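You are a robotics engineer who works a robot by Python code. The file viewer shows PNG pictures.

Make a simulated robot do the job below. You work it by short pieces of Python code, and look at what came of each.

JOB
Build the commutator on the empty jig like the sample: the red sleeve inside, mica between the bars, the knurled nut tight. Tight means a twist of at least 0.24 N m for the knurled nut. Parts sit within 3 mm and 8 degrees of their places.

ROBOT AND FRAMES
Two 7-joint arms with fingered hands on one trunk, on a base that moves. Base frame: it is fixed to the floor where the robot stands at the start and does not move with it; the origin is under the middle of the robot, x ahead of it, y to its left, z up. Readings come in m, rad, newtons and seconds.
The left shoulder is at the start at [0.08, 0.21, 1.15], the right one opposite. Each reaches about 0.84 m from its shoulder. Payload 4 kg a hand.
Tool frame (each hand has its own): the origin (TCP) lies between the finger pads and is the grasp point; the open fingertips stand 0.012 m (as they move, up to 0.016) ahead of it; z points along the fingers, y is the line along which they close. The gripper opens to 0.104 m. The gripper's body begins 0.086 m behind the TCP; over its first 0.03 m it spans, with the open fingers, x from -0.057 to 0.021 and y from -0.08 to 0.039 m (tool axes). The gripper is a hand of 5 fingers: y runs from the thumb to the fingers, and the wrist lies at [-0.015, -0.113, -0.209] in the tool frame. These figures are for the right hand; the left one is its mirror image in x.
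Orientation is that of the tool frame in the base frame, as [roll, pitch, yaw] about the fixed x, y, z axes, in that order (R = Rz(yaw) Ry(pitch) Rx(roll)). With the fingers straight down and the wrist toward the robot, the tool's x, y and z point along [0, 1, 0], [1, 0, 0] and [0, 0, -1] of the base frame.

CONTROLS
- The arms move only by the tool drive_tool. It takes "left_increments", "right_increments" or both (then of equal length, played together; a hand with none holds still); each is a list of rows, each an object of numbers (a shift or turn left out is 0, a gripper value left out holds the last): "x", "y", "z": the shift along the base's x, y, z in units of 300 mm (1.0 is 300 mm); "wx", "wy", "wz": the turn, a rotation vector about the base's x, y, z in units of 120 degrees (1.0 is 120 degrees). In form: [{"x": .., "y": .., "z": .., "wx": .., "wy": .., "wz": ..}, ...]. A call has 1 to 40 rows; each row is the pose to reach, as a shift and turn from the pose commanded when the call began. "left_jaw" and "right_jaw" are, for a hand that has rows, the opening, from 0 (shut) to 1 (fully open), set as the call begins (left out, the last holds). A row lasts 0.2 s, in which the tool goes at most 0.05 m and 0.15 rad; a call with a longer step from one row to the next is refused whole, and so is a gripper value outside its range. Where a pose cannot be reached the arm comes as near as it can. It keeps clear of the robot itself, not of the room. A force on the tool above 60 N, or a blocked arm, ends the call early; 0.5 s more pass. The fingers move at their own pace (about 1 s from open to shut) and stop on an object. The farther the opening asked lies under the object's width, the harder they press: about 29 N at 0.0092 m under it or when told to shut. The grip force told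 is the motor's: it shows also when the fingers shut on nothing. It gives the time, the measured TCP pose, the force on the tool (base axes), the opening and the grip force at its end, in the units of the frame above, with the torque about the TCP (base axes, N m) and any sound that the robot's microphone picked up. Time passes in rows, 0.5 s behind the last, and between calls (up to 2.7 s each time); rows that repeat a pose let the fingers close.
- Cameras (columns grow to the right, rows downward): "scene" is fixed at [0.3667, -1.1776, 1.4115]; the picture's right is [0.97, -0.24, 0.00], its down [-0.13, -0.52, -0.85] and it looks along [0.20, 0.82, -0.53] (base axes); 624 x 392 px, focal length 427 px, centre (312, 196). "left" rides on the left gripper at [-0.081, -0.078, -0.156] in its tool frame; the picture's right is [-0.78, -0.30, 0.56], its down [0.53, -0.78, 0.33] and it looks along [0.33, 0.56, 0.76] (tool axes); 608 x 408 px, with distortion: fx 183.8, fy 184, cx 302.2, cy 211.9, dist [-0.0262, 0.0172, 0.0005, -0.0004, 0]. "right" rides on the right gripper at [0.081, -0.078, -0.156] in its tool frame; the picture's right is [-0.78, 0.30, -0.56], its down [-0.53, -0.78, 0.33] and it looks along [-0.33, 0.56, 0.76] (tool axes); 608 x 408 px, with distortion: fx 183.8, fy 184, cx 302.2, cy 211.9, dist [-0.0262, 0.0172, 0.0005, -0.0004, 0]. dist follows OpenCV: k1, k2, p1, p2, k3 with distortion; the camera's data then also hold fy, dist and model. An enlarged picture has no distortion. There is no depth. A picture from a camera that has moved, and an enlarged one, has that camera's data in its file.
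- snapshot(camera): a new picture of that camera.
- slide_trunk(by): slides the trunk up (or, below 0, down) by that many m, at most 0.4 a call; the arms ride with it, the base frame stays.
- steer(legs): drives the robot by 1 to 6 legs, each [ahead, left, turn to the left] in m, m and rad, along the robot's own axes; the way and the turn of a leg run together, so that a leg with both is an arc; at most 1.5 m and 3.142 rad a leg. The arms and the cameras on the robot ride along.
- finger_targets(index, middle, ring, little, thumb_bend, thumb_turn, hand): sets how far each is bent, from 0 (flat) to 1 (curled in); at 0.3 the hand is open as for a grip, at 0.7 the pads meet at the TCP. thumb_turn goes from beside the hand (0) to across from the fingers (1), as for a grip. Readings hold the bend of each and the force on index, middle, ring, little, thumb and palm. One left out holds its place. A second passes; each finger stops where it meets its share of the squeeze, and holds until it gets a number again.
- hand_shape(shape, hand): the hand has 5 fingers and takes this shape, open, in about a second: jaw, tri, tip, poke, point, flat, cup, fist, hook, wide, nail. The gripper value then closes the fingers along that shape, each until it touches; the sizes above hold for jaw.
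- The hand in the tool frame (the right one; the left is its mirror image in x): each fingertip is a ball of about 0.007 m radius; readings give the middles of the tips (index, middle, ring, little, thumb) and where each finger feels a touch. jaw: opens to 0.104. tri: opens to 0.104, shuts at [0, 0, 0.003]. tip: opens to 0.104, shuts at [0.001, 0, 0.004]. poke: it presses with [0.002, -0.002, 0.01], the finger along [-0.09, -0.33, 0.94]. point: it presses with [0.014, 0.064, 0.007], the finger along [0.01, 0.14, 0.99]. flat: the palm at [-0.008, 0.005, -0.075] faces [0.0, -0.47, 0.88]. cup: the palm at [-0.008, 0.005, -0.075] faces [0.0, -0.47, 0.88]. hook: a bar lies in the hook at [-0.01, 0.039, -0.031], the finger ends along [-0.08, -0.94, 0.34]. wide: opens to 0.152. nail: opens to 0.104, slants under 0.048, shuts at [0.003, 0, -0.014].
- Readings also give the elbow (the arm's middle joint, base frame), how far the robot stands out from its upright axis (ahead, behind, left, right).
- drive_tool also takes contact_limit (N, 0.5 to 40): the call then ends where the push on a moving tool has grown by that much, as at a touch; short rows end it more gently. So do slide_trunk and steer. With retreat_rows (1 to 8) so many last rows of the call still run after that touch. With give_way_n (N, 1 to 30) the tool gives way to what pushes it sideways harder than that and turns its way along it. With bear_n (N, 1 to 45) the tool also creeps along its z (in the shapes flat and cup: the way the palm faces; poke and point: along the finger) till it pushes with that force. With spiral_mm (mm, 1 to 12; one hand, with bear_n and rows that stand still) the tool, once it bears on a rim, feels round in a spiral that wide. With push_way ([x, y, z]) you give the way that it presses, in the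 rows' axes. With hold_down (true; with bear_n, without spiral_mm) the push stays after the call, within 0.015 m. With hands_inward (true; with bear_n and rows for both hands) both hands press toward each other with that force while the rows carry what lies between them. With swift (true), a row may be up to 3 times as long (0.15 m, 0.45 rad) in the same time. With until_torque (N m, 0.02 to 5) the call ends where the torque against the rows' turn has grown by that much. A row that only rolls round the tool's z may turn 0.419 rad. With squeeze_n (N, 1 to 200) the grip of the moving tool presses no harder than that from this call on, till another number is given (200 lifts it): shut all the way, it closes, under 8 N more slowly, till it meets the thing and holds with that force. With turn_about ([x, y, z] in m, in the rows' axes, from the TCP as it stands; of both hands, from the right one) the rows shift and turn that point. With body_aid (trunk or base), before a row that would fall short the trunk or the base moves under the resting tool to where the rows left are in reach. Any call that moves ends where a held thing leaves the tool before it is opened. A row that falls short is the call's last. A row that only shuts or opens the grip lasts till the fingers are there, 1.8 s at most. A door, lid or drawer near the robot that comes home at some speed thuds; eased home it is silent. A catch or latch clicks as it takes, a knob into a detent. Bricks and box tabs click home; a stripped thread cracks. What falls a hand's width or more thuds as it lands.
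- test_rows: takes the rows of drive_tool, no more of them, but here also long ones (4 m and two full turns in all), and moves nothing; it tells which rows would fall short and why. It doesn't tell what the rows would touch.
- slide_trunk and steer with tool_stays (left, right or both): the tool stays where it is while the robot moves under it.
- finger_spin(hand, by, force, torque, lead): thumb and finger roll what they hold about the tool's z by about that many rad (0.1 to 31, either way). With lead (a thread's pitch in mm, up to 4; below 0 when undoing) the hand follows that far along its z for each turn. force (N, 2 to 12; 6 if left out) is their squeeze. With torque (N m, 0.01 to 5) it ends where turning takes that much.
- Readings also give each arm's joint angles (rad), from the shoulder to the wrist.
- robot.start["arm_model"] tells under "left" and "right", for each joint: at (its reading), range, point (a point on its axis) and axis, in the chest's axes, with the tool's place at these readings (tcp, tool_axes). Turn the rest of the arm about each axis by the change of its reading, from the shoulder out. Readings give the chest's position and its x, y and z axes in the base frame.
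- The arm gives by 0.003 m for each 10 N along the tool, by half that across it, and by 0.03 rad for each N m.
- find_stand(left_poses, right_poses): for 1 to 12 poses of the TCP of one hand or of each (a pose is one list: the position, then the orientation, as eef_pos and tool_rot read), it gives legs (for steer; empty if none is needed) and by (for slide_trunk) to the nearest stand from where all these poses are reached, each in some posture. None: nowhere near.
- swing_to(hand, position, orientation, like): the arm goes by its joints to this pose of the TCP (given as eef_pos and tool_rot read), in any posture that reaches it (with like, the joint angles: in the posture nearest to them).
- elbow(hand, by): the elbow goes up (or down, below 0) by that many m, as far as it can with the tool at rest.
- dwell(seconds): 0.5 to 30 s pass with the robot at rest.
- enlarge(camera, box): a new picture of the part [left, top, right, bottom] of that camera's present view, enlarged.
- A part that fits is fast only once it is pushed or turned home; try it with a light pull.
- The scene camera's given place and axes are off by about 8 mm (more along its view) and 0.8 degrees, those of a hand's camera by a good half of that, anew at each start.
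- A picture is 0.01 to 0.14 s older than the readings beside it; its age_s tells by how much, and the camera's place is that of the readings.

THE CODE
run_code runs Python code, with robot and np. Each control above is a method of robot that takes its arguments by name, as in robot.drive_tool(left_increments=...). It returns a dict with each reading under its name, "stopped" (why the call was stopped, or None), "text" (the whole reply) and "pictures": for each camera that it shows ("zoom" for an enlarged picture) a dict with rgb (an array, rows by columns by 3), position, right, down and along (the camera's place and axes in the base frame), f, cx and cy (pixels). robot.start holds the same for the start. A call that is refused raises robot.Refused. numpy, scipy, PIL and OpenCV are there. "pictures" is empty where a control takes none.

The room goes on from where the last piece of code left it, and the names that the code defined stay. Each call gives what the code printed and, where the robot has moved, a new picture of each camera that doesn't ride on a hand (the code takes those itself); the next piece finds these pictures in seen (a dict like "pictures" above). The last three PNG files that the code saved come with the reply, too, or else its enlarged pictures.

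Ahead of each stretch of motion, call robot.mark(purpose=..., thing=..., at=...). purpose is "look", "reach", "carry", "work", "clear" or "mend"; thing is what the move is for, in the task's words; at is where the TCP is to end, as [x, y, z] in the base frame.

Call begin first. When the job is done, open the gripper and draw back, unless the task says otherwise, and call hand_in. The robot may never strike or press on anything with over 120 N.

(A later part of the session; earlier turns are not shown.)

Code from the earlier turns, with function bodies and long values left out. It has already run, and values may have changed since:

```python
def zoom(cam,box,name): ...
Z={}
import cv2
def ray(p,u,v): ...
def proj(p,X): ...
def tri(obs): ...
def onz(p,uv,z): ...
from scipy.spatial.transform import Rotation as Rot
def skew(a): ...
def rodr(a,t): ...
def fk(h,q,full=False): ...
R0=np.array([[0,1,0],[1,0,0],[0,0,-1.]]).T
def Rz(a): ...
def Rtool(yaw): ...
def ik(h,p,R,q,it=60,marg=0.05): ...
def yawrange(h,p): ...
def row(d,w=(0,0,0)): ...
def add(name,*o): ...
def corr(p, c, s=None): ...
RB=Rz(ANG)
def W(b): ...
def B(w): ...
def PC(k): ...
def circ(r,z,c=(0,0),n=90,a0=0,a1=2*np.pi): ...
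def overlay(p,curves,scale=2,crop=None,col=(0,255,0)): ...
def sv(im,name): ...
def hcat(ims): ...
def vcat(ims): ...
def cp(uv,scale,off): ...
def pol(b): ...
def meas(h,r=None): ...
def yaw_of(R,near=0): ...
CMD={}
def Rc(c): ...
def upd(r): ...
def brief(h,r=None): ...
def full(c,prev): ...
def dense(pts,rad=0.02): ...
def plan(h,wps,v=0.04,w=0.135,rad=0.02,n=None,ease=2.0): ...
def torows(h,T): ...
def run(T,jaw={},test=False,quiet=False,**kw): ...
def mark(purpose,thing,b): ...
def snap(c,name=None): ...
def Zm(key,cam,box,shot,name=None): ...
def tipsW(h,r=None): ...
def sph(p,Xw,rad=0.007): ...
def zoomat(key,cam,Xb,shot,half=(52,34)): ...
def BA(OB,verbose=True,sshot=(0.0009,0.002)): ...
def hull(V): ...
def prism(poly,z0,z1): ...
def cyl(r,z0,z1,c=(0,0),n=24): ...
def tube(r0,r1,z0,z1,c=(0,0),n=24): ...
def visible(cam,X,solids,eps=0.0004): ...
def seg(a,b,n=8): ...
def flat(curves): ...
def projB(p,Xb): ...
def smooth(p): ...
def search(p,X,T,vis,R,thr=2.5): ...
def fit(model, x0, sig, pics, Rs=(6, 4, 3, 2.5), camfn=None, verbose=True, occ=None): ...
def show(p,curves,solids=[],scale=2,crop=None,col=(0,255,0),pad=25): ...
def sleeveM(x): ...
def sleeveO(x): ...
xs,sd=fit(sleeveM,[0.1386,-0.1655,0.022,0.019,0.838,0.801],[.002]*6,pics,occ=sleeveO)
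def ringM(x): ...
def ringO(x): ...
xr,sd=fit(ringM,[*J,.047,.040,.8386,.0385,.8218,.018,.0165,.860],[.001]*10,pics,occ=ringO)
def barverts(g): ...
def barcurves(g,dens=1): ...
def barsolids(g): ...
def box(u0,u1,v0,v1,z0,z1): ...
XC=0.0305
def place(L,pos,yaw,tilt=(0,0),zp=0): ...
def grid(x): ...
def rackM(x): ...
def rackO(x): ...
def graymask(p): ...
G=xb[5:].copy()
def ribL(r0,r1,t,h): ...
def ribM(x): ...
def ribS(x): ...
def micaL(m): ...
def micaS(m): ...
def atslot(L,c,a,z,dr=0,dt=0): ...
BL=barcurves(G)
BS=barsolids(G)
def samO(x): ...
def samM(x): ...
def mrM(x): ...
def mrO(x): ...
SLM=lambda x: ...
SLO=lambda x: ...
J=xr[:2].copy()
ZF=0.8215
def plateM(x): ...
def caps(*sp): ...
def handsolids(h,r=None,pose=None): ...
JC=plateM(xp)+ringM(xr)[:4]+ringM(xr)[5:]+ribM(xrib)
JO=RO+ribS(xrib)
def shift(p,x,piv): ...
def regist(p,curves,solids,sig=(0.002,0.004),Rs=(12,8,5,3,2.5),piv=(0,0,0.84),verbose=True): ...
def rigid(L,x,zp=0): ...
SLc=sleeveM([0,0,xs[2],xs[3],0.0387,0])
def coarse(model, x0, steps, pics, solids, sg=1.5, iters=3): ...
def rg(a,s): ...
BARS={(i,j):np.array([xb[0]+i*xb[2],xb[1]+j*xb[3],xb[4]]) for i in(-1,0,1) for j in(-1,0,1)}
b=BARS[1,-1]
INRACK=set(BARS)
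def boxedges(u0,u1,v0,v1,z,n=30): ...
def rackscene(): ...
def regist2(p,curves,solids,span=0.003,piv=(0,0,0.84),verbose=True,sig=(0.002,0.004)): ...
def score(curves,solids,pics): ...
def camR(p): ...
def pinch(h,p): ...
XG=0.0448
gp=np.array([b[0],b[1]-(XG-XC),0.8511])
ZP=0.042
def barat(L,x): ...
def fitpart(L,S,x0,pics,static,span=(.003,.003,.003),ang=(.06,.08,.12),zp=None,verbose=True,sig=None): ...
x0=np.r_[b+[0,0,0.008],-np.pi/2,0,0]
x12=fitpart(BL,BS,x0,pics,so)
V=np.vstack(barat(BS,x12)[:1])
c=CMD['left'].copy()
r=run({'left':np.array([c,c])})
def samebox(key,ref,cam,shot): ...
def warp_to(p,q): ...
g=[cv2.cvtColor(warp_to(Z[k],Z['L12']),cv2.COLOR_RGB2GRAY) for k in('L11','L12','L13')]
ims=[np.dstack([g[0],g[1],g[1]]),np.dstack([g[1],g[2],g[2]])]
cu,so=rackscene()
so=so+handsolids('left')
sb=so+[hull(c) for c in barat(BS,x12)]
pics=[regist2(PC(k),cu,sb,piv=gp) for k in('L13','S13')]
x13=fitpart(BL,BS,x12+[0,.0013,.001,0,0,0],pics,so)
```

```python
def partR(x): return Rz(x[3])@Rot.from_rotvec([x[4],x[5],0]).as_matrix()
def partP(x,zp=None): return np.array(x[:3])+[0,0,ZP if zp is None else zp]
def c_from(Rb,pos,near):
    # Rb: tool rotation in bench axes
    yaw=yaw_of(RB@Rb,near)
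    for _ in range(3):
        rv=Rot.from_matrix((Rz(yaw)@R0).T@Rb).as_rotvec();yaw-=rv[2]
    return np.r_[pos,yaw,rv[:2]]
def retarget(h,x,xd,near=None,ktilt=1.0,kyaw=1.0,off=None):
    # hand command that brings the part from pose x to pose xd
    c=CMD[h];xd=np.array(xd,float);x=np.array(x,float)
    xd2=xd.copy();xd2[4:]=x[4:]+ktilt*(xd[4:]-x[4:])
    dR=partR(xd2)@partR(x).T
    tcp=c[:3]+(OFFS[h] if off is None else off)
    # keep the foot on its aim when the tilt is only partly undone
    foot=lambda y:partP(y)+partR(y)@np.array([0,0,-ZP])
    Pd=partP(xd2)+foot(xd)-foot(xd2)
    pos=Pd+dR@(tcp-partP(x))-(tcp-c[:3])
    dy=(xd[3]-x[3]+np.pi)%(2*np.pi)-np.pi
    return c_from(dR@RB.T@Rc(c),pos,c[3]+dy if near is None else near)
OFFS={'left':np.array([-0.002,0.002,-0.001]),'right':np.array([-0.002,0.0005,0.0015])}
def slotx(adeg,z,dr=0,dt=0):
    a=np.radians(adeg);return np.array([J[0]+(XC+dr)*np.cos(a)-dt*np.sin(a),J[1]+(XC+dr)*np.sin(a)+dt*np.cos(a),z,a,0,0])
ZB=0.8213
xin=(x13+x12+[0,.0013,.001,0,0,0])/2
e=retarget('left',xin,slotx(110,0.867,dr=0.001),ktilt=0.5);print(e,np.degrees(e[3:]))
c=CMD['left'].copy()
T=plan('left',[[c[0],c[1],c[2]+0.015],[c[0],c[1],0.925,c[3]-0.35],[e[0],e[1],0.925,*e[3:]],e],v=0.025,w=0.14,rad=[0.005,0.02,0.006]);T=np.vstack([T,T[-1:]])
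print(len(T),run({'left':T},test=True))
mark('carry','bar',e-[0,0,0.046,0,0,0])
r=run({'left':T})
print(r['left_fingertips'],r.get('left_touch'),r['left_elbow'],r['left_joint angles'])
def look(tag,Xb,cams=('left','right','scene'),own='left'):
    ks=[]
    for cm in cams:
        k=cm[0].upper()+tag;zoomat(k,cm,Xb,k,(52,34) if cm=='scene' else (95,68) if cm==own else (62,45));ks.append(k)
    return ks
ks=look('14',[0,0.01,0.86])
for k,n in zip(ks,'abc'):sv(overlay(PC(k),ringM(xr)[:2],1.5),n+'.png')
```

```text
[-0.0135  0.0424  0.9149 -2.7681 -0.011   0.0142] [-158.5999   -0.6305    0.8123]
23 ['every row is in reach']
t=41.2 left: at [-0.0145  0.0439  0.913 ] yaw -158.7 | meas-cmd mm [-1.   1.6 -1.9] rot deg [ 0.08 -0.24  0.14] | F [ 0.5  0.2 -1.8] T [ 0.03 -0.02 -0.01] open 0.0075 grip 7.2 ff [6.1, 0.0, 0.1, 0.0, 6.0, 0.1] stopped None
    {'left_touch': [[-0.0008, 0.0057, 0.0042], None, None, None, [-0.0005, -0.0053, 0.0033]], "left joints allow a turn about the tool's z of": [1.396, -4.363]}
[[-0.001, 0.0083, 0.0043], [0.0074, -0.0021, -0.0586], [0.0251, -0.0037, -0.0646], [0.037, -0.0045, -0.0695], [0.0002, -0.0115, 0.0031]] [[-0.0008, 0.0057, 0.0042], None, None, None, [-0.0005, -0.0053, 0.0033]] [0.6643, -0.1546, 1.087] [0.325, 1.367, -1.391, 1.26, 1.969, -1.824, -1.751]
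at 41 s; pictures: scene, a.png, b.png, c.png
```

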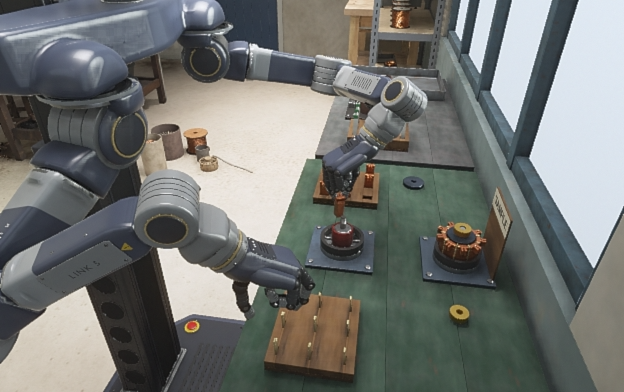

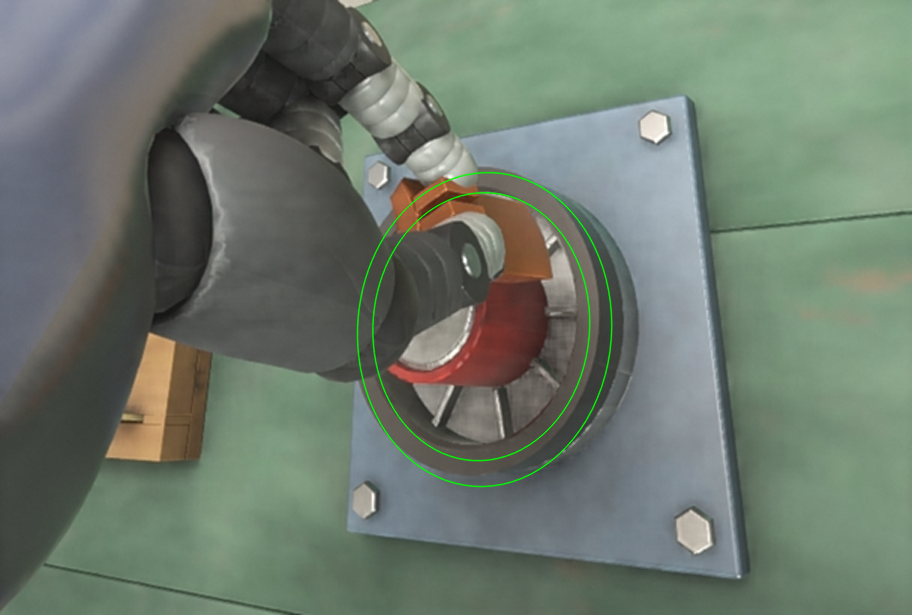

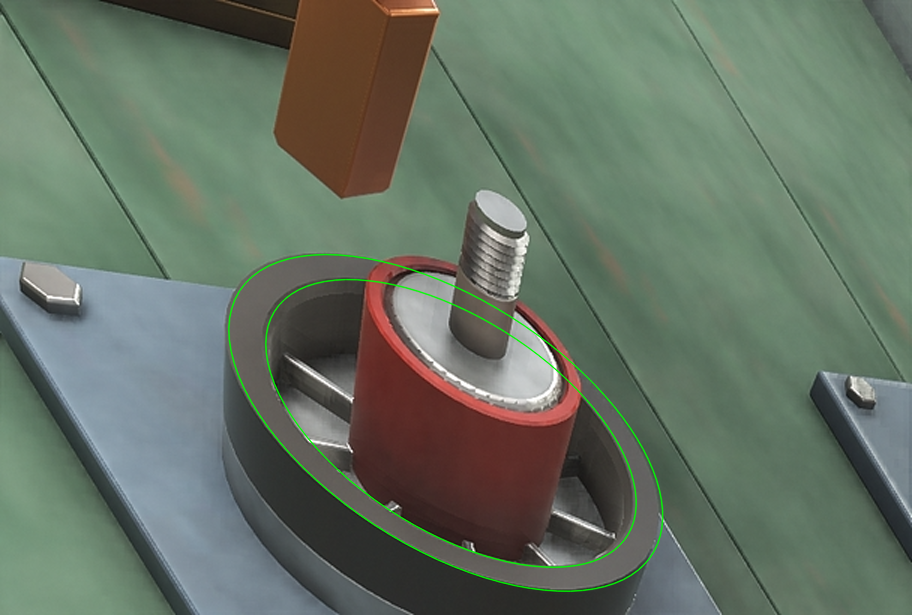

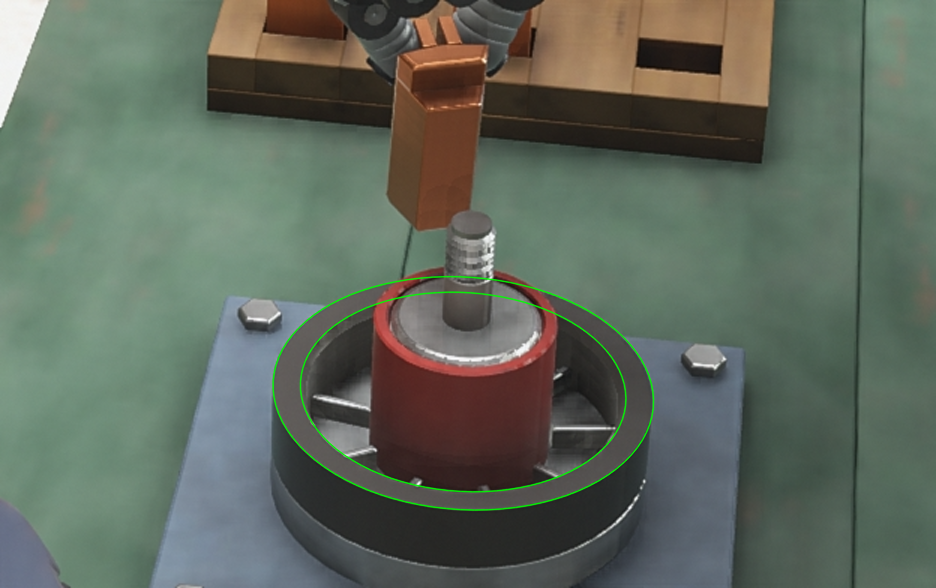

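```python
XSL=np.array([J[0],J[1],0.8217,0,0]);PLB={};PLM={}
def jigscene(sleeve=True):
    cu=list(JC);so=list(JO)+[cyl(xs[2],ZF,0.8603,XSL[:2])]+[box(J[0]-.0697,J[0]+.0697,J[1]-.0697,J[1]+.0697,.8,.808)]
    if sleeve:cu+=rigid(SLc[:1],XSL)
    for k,x in PLB.items():so+=[hull(c) for c in barat(BS,x)]
    for k,x in PLM.items():so+=[hull(c) for c in barat(MS,x)]
    return cu,so
def look(tag,Xb,cams=('left','right','scene'),own='left',other=(80,60)):
    ks=[]
    for cm in cams:
        k=cm[0].upper()+tag;zoomat(k,cm,Xb,k,(52,34) if cm=='scene' else (95,68) if cm==own else other);ks.append(k)
    return ks
ks=look('14',[0,0.01,0.865])
cu,so=jigscene();so+=handsolids('left');x0=slotx(110,0.866,dr=0.001);sb=so+[hull(c) for c in barat(BS,x0)]
pics=[regist2(PC(k),cu,sb,span=0.005) for k in ks]
xsl,_=fit(lambda x:rigid(SLc[:2],[x[0],x[1],x[2],0,0]),XSL[:3],[.001]*3,pics,Rs=(4,3,2.5),occ=lambda x:sb[:len(JO)]+sb[len(JO)+1:]);print('sleeve',(xsl[:2]-J)*1000,xsl[2]);XSL[:2]=xsl[:2]
x14=fitpart(BL,BS,x0,pics,so,span=(.004,.004,.003))
def slerr(x,adeg,H=None):
    a=np.radians(adeg);Rr=Rz(a);o=slotx(adeg,0)[:3]
    foot=partP(x)+partR(x)@np.array([0,0,-ZP]);top=partP(x)
    f=(foot-o)@Rr;t=(top-o)@Rr
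    print(f'  slot {adeg}: foot dr {f[0]*1000:.2f} dt {f[1]*1000:.2f} z {foot[2]:.4f} | top dr {t[0]*1000:.2f} dt {t[1]*1000:.2f} | dyaw {(np.degrees(x[3])-adeg+180)%360-180:.1f}')
    return f,t
slerr(x14,110);print('pinch',pinch('left',pics[0]),'cmd',CMD['left'][:3], 'pinch in bar',(pinch('left',pics[0])-partP(x14))@partR(x14)+[XC,0,ZP])
sb=so+[hull(c) for c in barat(BS,x14)]
sv(vcat([hcat([show(p,cu+barat(BL,x14),sb,1.5) for p in pics[:2]]),hcat([show(p,barat(BL,x14),sb,3,'auto') for p in pics])]),'a.png')
```

```text
reg mm [2.61 3.79 0.53] deg [-0.09  0.37 -0.02] score 0.73
  reg mm [ 0.52 -0.68  0.4 ] deg [-0.08 -0.07  0.  ] score 0.78
  reg mm [ 0.16 -0.22  0.33] deg [-0.01  0.07  0.07] score 0.72
  fit [(44, 0.47), (108, 0.24), (111, 0.23)]
sleeve [-0.0792 -0.5533] 0.8216087902875147
  part [-0.0097  0.0332  0.8653] yaw 110.2 tilt rad/tan 0.0 -8.5 sd [0.08 0.11 0.09] [0.4 0.2 0.2] score [np.float64(0.79), np.float64(0.76), np.float64(0.7)]
  slot 110: foot dr 9.02 dt -1.65 z 0.8657 | top dr 2.80 dt -1.67 | dyaw 0.2
pinch [-0.0142  0.0465  0.9103] cmd [-0.0135  0.0424  0.9149] pinch in bar [ 0.0448 -0.0004  0.0429]
at 41 s; pictures: a.png
```

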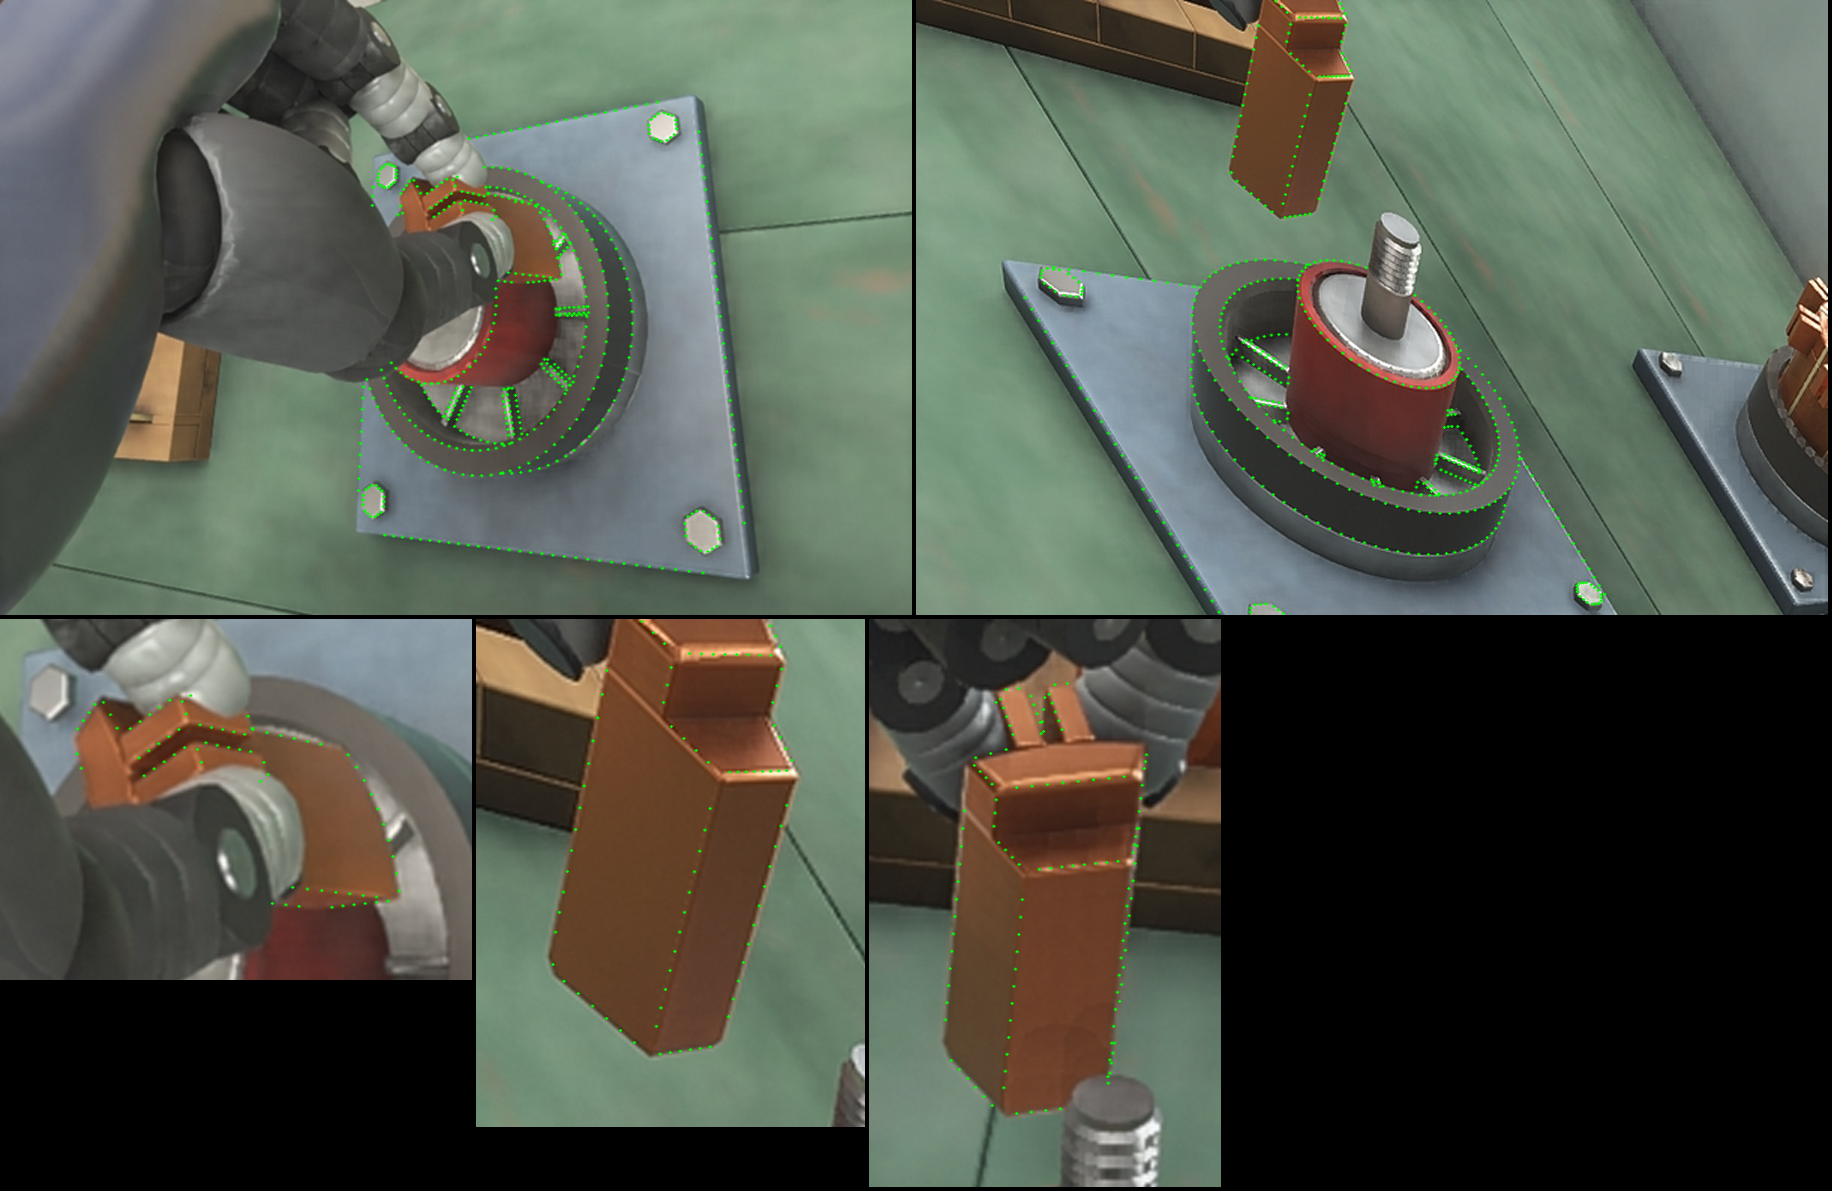

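```python
def creep(x,deg,pv=(0.0448,0,0.0429)):
    x=np.array(x,float);l=np.array(pv)-[XC,0,ZP];Pv=partP(x)+partR(x)@l
    y=x.copy();y[5]-=np.radians(deg);y[:3]=Pv-partR(y)@l-[0,0,ZP];return y
OFFS['left']=pinch('left',pics[0])+[0,0,0.0035]-CMD['left'][:3];print(OFFS['left'])
e=retarget('left',creep(x14,1.3),slotx(110,0.842,dr=0.0));print(e,np.degrees(e[3:]))
T=plan('left',[e],v=0.008,w=0.06);T=np.vstack([T,T[-1:]]);print(len(T))
r=run({'left':T})
def measure(tag,x0,adeg,L=None,S=None,own='left',span=(.003,.003,.002),ang=(.04,.04,.09),Xb=None,name='a.png',zp=None,cams=('left','right','scene')):
    L=L or BL;S=S or BS
    ks=look(tag,Xb if Xb is not None else [0.3*x0[0],0.3*x0[1],min(0.865,x0[2]+0.015)],own=own,cams=cams)
    cu,so=jigscene();so=so+handsolids(own);sb=so+[hull(c) for c in barat(S,x0)]
    pics=[regist2(PC(k),cu,sb,span=0.005 if k[0].lower()==own[0] else 0.002,verbose=False) for k in ks]
    print('  reg',[(k,(p['reg'][:3]*1000).round(1).tolist(),round(float(score(cu,sb,[p])),2)) for k,p in zip(ks,pics)])
    x=fitpart(L,S,x0,pics,so,span=span,ang=ang);slerr(x,adeg)
    sb=so+[hull(c) for c in barat(S,x)]
    if name:sv(hcat([show(p,barat(L,x),sb,3,'auto',pad=45) for p in pics]),name)
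    return x,pics
x15,pics=measure('15',slotx(110,0.842),110)
```

```text
[-0.0007  0.0042 -0.0011]
[-0.0144  0.04    0.8895 -2.7726 -0.0144  0.1856] [-158.8602   -0.8243   10.6335]
6
t=42.7 left: at [-0.0164  0.0424  0.8899] yaw -158.7 | meas-cmd mm [-2.1  2.3  0.4] rot deg [-0.03 -0.09 -0.16] | F [ 0.2 -1.3 -1.5] T [-0.02  0.02  0.01] open 0.0077 grip 7.6 ff [5.9, 0.0, 0.1, 0.1, 5.9, 0.1] stopped None
    {'left_touch': [[-0.001, 0.0055, 0.0036], None, None, None, [-0.0007, -0.0058, 0.0031]], "left joints allow a turn about the tool's z of": [1.571, -3.142]}
  reg [('L15', [1.9, 3.4, -1.3], 0.78), ('R15', [0.6, -0.6, 0.2], 0.81), ('S15', [0.1, 0.3, -0.1], 0.78)]
  part [-0.0101  0.0305  0.8416] yaw 116.0 tilt rad/tan 0.7 -1.9 sd [0.08 0.12 0.09] [0.5 0.3 0.3] score [np.float64(0.81), np.float64(0.76), np.float64(0.75)]
  slot 110: foot dr 1.75 dt 0.35 z 0.8417 | top dr 0.43 dt -0.33 | dyaw 6.0
at 43 s; pictures: scene, a.png
```

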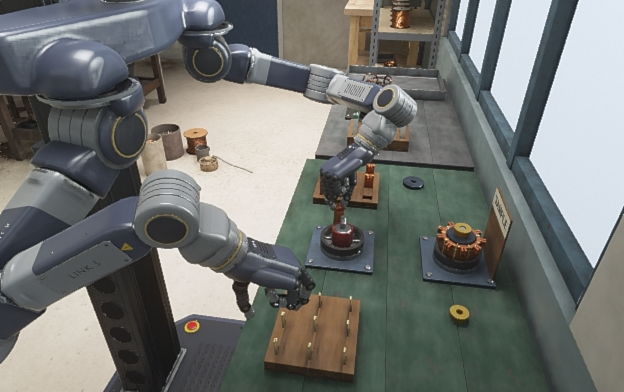

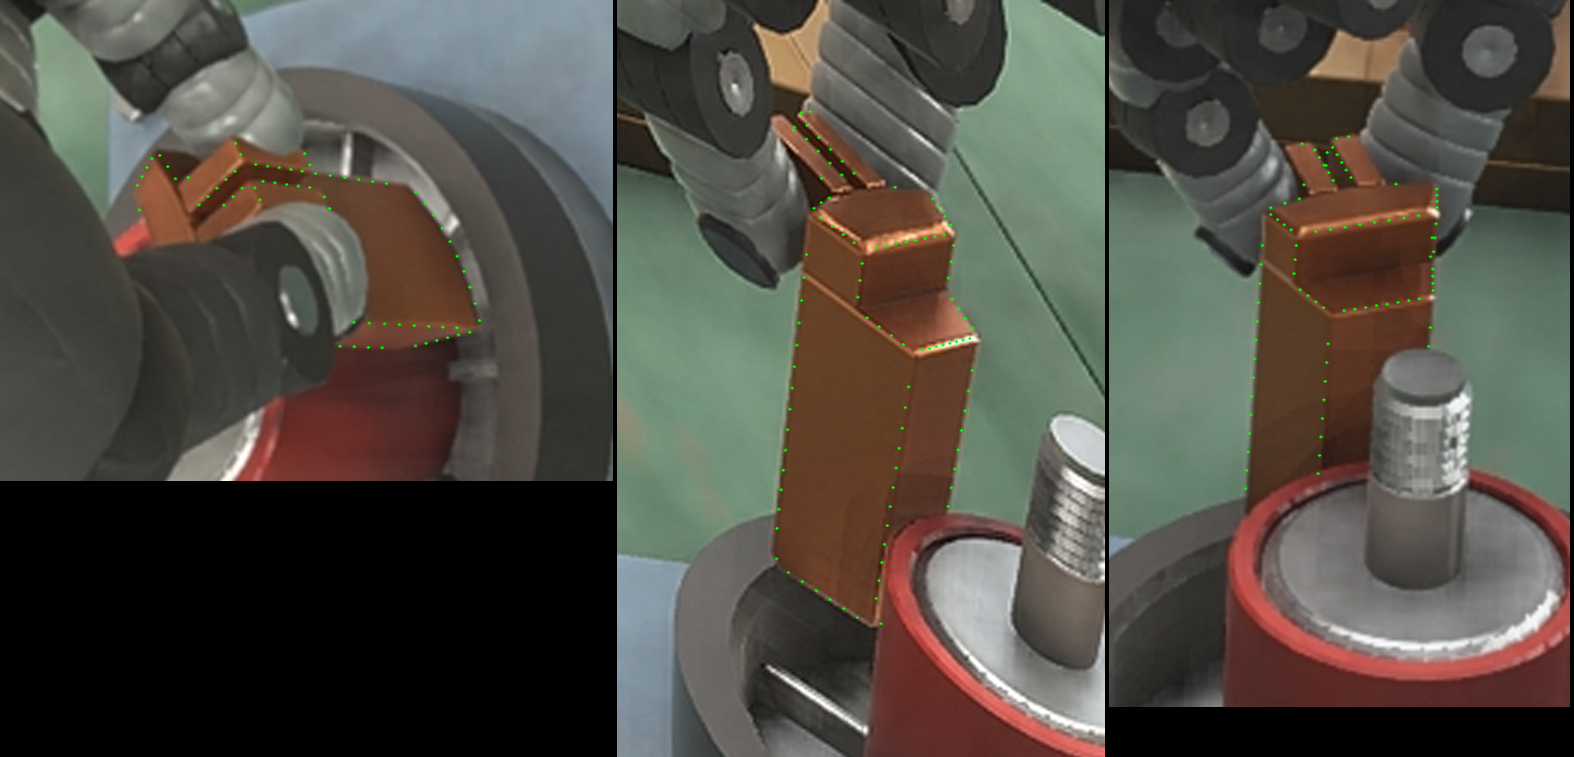

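```python
print(r['left_fingertips'],r['left_bend'])
zoomat('L15z','left',pinch('left',pics[0]),'L15',(52,34))
ims=[warp_to(Z[k],Z['L15z']) for k in('L13','L14','L15z')]
g=[cv2.cvtColor(i,cv2.COLOR_RGB2GRAY) for i in ims]
cr=lambda i:cv2.resize(i[60:340,170:470],None,fx=2.2,fy=2.2,interpolation=cv2.INTER_CUBIC)
sv(vcat([hcat([cr(i) for i in ims]),hcat([cr(np.dstack([g[0],g[1],g[1]])),cr(np.dstack([g[1],g[2],g[2]]))])]),'a.png')
```

```text
[[-0.001, 0.0083, 0.0043], [0.0074, -0.0021, -0.0586], [0.0251, -0.0037, -0.0646], [0.037, -0.0045, -0.0695], [-0.0013, -0.0113, 0.0035]] [0.68, 1.0, 1.0, 1.0, 0.67, 1.0]
at 43 s; pictures: a.png
```

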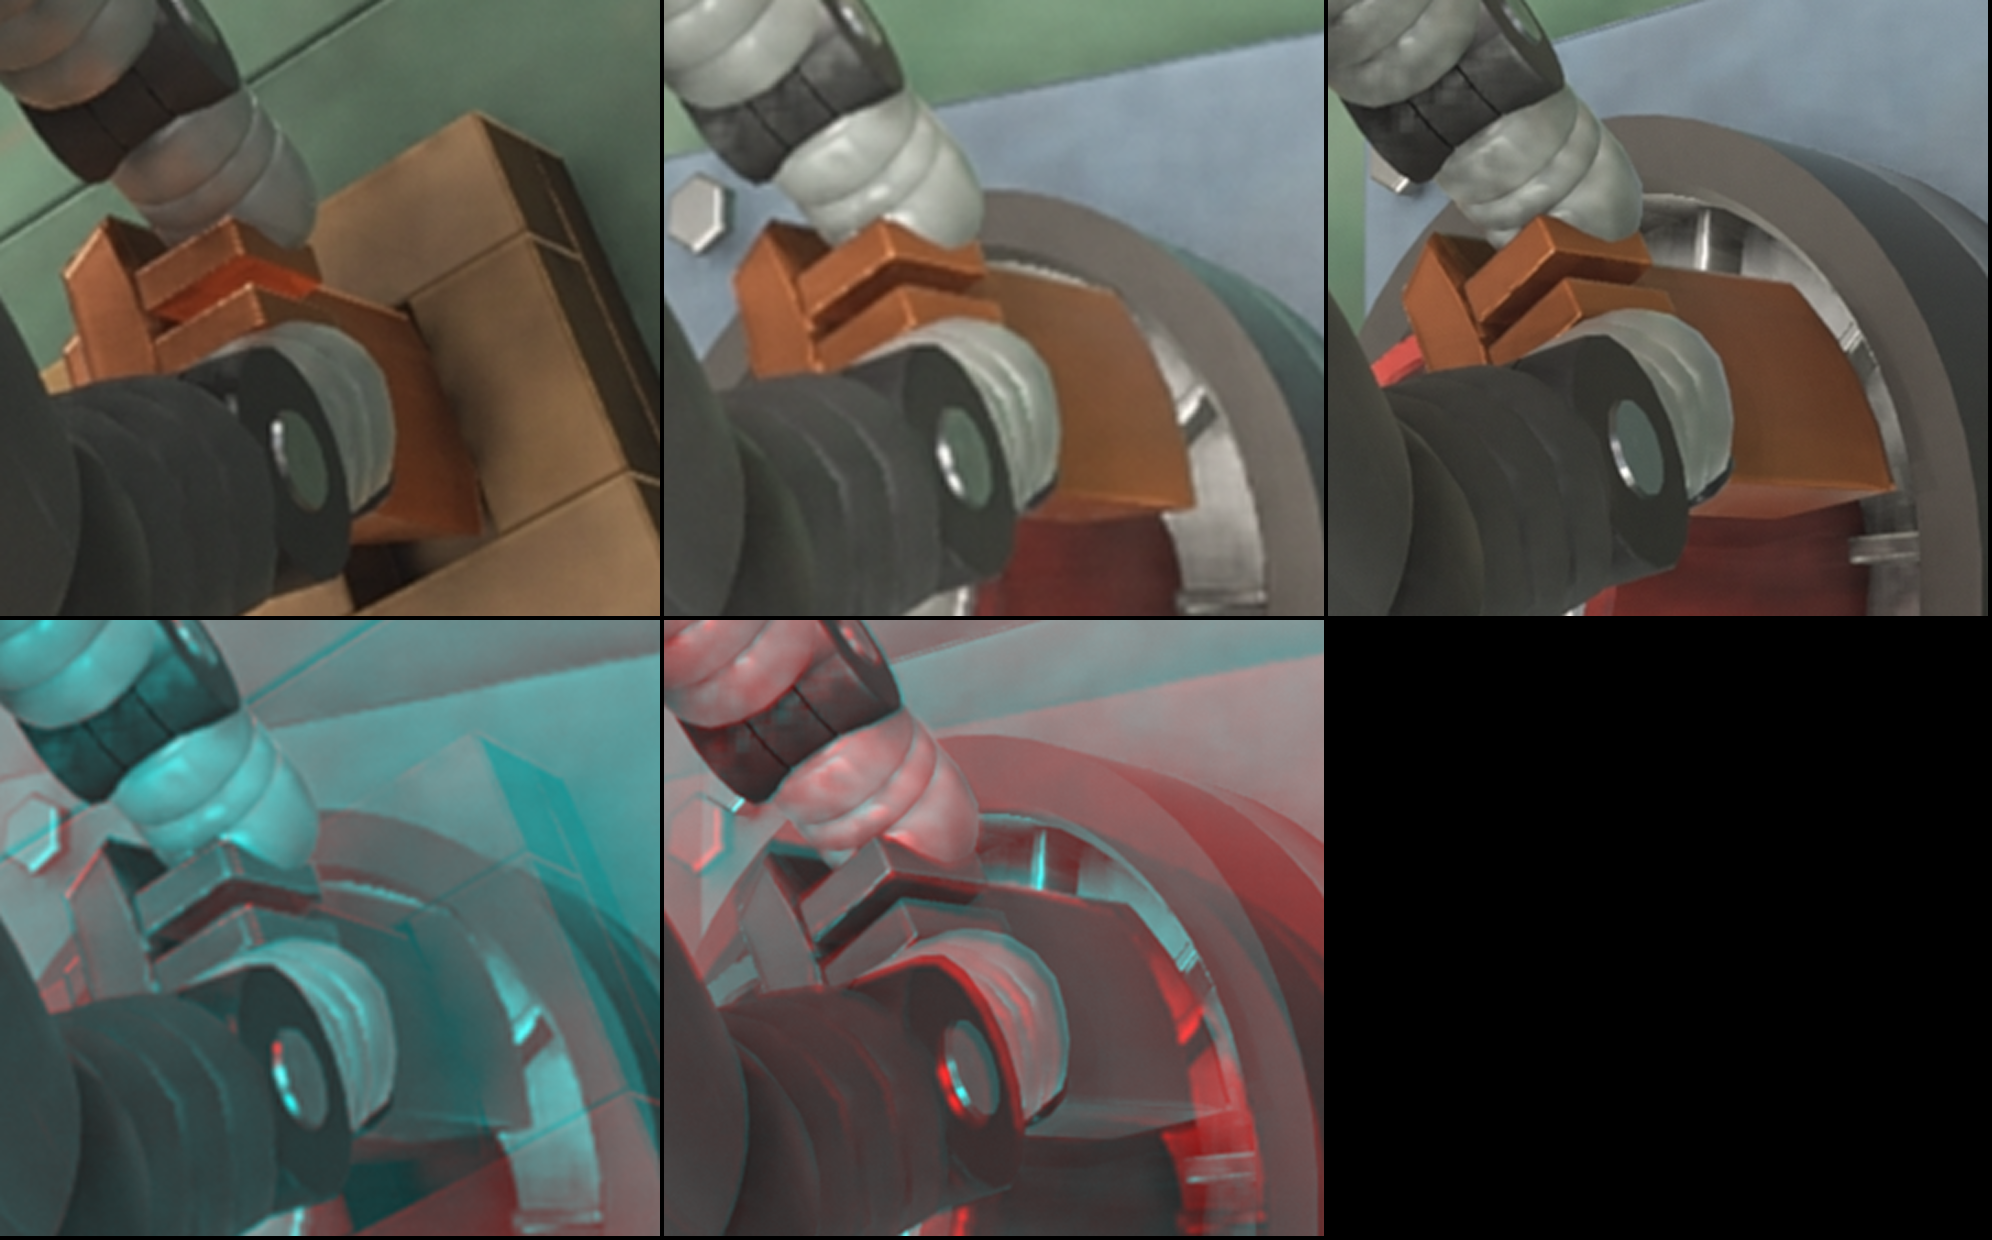

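```python
def sleevefit(pics,extra):
    cu,so=jigscene();sb=so[:len(JO)]+so[len(JO)+1:]+extra
    xsl,_=fit(lambda x:rigid(SLc[:2],[x[0],x[1],x[2],0,0]),XSL[:3],[.001]*3,pics,Rs=(4,3,2.5),occ=lambda x:sb,verbose=False);print('  sleeve',((xsl[:2]-J)*1000).round(2),round(xsl[2],4));XSL[:2]=xsl[:2]
sleevefit(pics,handsolids('left')+[hull(c) for c in barat(BS,x15)])
e=retarget('left',creep(x15,0.5),slotx(110,0.842,dr=0.2e-3));print(e,np.degrees(e[3:]))
e2=e.copy();e2[2]-=0.0125
T=np.array([(CMD['left']+e)/2,e-[0,0,.001,0,0,0],(e+e2)/2,e2,e2])
r=run({'left':T},contact_limit=4)
print(r['left_fingertips'],r.get('left_touch'))
x16,pics=measure('16',slotx(110,0.830),110,ang=(.08,.04,.06))
sleevefit(pics,handsolids('left')+[hull(c) for c in barat(BS,x16)])
```

```text
sleeve [-0.11 -0.6 ] 0.8216
[-0.0133  0.0403  0.8894 -2.8795  0.002   0.2261] [-164.9826    0.1174   12.9565]
t=44.0 left: at [-0.0144  0.0426  0.8759] yaw -165.1 | meas-cmd mm [-1.1  2.3 -1. ] rot deg [-0.18  0.05  0.1 ] | F [ 1.5  1.2 -0.7] T [ 0.01 -0.02  0.  ] open 0.0073 grip 7.5 ff [5.9, 0.0, 0.0, 0.0, 5.8, 0.0] stopped None
    {'left_touch': [[-0.0004, 0.0047, 0.0039], None, None, None, [0.0004, -0.0046, 0.0027]], "left joints allow a turn about the tool's z of": [1.396, -3.316]}
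[[-0.0016, 0.0105, 0.004], [0.0074, -0.0021, -0.0586], [0.0251, -0.0037, -0.0646], [0.037, -0.0045, -0.0695], [-0.0004, -0.0103, 0.0013]] [[-0.0004, 0.0047, 0.0039], None, None, None, [0.0004, -0.0046, 0.0027]]
  reg [('L16', [2.3, 4.5, -0.9], 0.76), ('R16', [0.6, -0.6, 0.2], 0.83), ('S16', [0.1, 0.2, -0.0], 0.79)]
  part [-0.0107  0.0291  0.8275] yaw 105.0 tilt rad/tan -2.2 -1.8 sd [0.1  0.15 0.12] [0.5 0.4 0.5] score [np.float64(0.77), np.float64(0.66), np.float64(0.66)]
  slot 110: foot dr 0.49 dt -1.09 z 0.8275 | top dr -0.71 dt 0.65 | dyaw -5.0
  sleeve [-0.1  -0.62] 0.8216
at 44 s; pictures: scene, a.png
```

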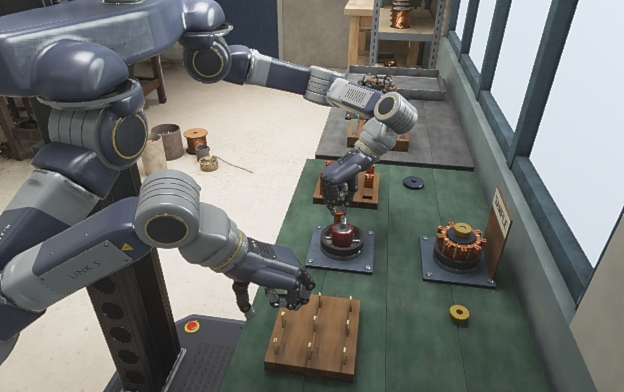

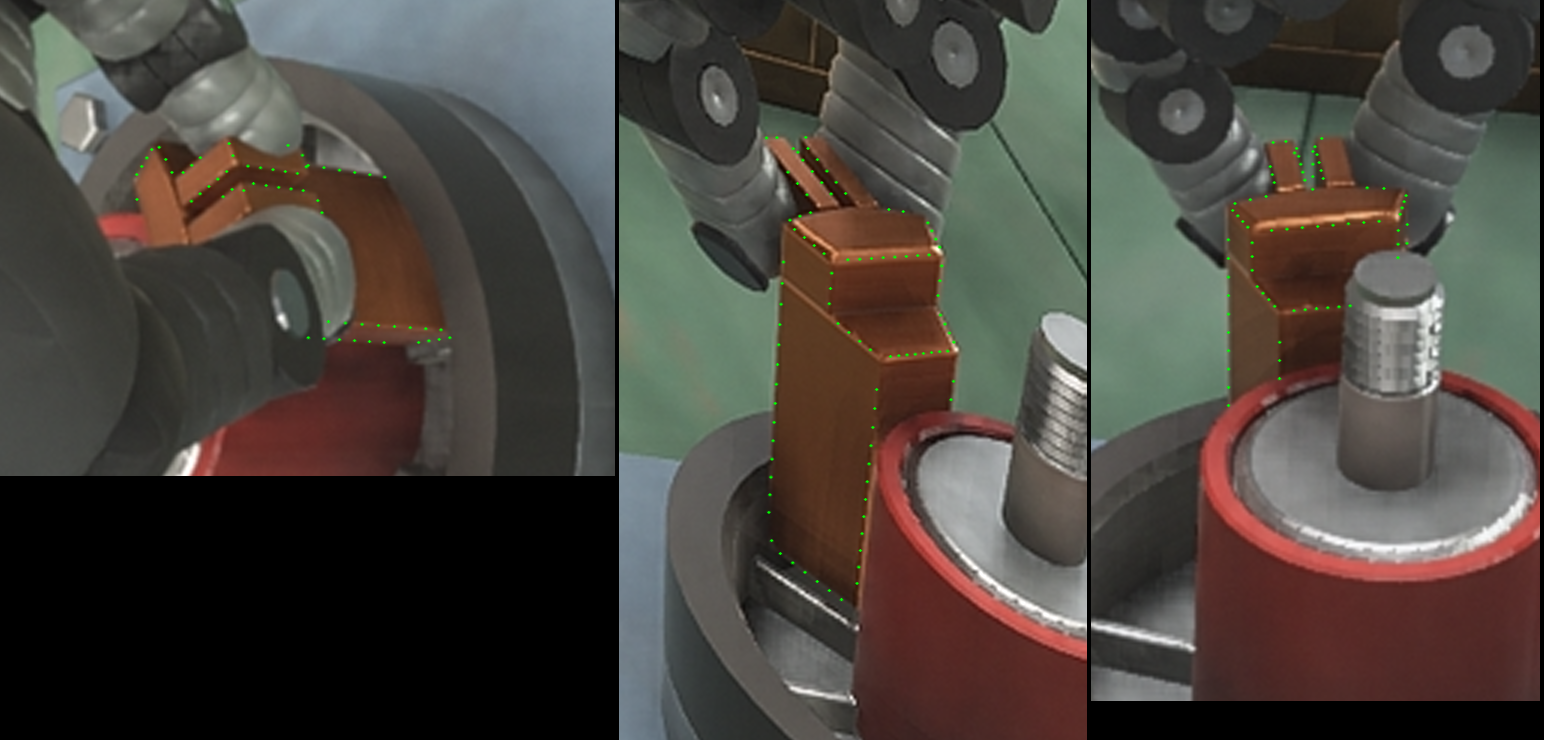

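```python
e=retarget('left',x16,slotx(110,0.8278,dr=0.2e-3));print(e,np.degrees(e[3:]))
e2=e.copy();e2[2]-=0.0065
T=np.array([e,e,(e+e2)/2,e2,e2])
r=run({'left':T},contact_limit=3)
print(r['left_fingertips'],r.get('left_touch'))
x17,pics=measure('17',slotx(110,0.8235),110,ang=(.08,.04,.06),span=(.002,.002,.003))
```

```text
[-0.0141  0.0413  0.8767 -2.7884 -0.0373  0.258 ] [-159.7639   -2.139    14.7822]
t=45.2 left: at [-0.0158  0.0439  0.8698] yaw -159.7 | meas-cmd mm [-1.7  2.7 -0.4] rot deg [ 0.22  0.12 -0.05] | F [-0.2  0.2 -0.6] T [-0.04  0.01  0.  ] open 0.0073 grip 6.8 ff [5.9, 0.0, 0.0, 0.0, 5.9, 0.1] stopped None
    {'left_touch': [[-0.001, 0.006, 0.0035], None, None, None, [-0.0001, -0.0044, 0.003]], "left joints allow a turn about the tool's z of": [1.396, -3.316]}
[[-0.0016, 0.0105, 0.004], [0.0074, -0.0021, -0.0586], [0.0251, -0.0037, -0.0646], [0.037, -0.0045, -0.0695], [-0.0004, -0.0103, 0.0013]] [[-0.001, 0.006, 0.0035], None, None, None, [-0.0001, -0.0044, 0.003]]
  reg [('L17', [2.7, 1.9, -0.2], 0.76), ('R17', [0.7, -0.7, 0.2], 0.84), ('S17', [0.1, 0.4, -0.2], 0.78)]
  part [-0.0108  0.0309  0.8229] yaw 109.7 tilt rad/tan -0.4 0.8 sd [0.1  0.16 0.11] [0.5 0.5 0.5] score [np.float64(0.76), np.float64(0.79), np.float64(0.72)]
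  slot 110: foot dr 0.42 dt -0.13 z 0.8230 | top dr 0.98 dt 0.15 | dyaw -0.3
at 45 s; pictures: scene, a.png
```

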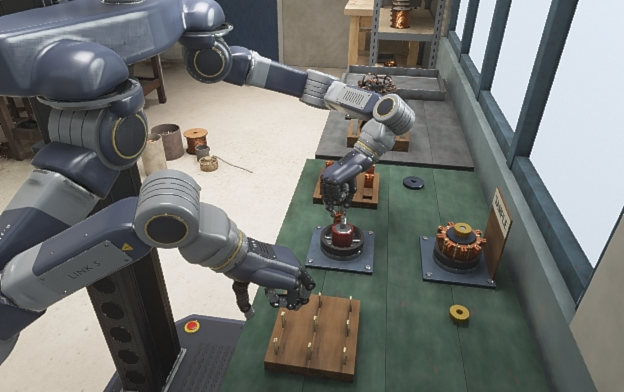

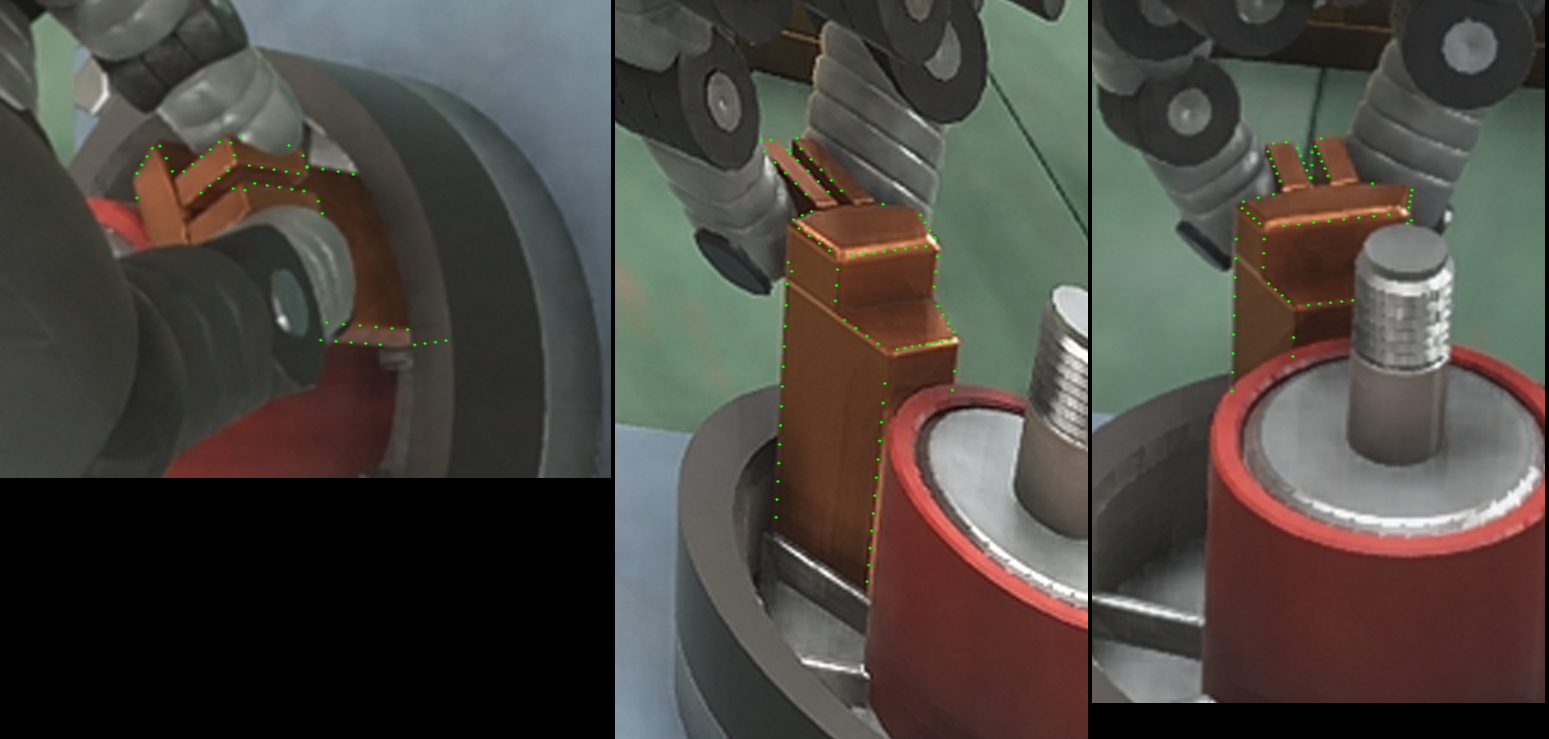

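```python
c=CMD['left'].copy();c[2]-=0.0014;c[:2]-=0.0004*np.array([np.cos(np.radians(110)),np.sin(np.radians(110))])
r=run({'left':c[None]})
def griphover(key,yaw):
    b=BARS[key];gp=np.array([b[0],b[1]-(XG-XC),0.8511])
    return gp,np.r_[gp-POFF[yaw]+[0,0,0.016],np.radians(yaw),0,0]
POFF={0:np.array([-0.0017,0.0026,-0.0052]),-180:np.array([-0.001,0.004,-0.0047])}   # pinch point minus command
def leave_and_reach(key,yaw,opening=0.019):
    c=CMD['left'].copy();gp,hv=griphover(key,yaw)
    mark('clear','bar',c+[0,0,0.03,0,0,0])
    run({'left':c[None]},jaw={'left':opening},quiet=True)
    zt=0.905
    T=plan('left',[[c[0],c[1],c[2]+0.018],[c[0],c[1]+0.0,zt,c[3]+np.clip(hv[3]-c[3],-.15,.15)],[hv[0],hv[1],0.895,*hv[3:]],hv],v=0.035,w=0.14,rad=[0.005,0.015,0.015]);T=np.vstack([T,T[-1:]])
    mark('reach','bar',hv-[0,0,0.016,0,0,0])
    return run({'left':T})
r=leave_and_reach((0,-1),0)
def measure_placed(tag,adeg,own='left',cams=('right','scene','left')):
    ks=[]
    for cm in cams:
        k=cm[0].upper()+tag;zoomat(k,cm,[0,0,0.85],k,(52,34) if cm=='scene' else (90,65));ks.append(k)
    x0=slotx(adeg,ZB);PLB.pop(adeg,None);cu,so=jigscene();so=so+handsolids(own);sb=so+[hull(c) for c in barat(BS,x0)]
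    pics=[regist2(PC(k),cu,sb,span=0.005 if k[0].lower()==own[0] else 0.002,verbose=False) for k in ks]
    sc=[score(cu,sb,[p]) for p in pics];pics=[p for p,s in zip(pics,sc) if s>0.5]
    x=fitpart(BL,BS,x0,pics,so,span=(.002,.002,.004),ang=(.04,.04,.04));slerr(x,adeg);PLB[adeg]=x
    sb=so+[hull(c) for c in barat(BS,x)]
    sv(hcat([show(p,barat(BL,x),sb,2,'auto',pad=110) for p in pics]),'a.png');return x
measure_placed('18',110)
def rackmeasure(tag,key,yaw):
    gp,_=griphover(key,yaw);zoomat('L'+tag,'left',gp+[0,0,0.005],'L'+tag,(95,68));cu,so=rackscene();so=so+handsolids('left')
    p=regist2(PC('L'+tag),cu,so,piv=gp,span=0.005);d=gp-pinch('left',p);print('  to go mm',(d*1000).round(1),'pinch-cmd',((pinch('left',p)-CMD['left'][:3])*1000).round(1))
    sv(show(p,cu,so,1.5),'b.png');return d
d=rackmeasure('19',(0,-1),0)
```

```text
t=45.7 left: at [-0.0156  0.0438  0.8688] yaw -159.8 | meas-cmd mm [-1.7  2.9  0. ] rot deg [0.19 0.12 0.06] | F [ 0.1 -0.2 -0.8] T [-0.04 -0.02  0.01] open 0.0073 grip 7.3 ff [5.9, 0.0, 0.0, 0.0, 5.9, 0.1] stopped None
    {'left_touch': [[-0.0005, 0.0047, 0.0037], None, None, None, [0.0001, -0.0045, 0.0031]], "left joints allow a turn about the tool's z of": [1.396, -3.316]}
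t=52.2 left: at [-0.0103  0.1811  0.8711] yaw -0.1 | meas-cmd mm [-2.1  1.5 -1.2] rot deg [0.09 0.23 0.09] | F [0.2 1.1 0.3] T [ 0.    0.   -0.01] open 0.0187 grip 0.1 ff [0.1, 0.0, 0.0, 0.0, 0.0, 0.0] stopped None
    {"left joints allow a turn about the tool's z of": [4.014, -1.745]}
  part [-0.0105  0.03    0.8216] yaw 109.3 tilt rad/tan -0.2 0.5 sd [0.07 0.06 0.1 ] [0.3 0.2 0.3] score [np.float64(0.77), np.float64(0.8), np.float64(0.68)]
  slot 110: foot dr -0.34 dt 0.11 z 0.8216 | top dr 0.04 dt 0.23 | dyaw -0.7
  reg mm [ 0.34 -0.14 -0.83] deg [ 0.01 -0.08  0.01] score 0.79
  to go mm [  1.4   0.3 -16. ] pinch-cmd [-3.1  2.3 -5.2]
at 52 s; pictures: scene, a.png, b.png
```

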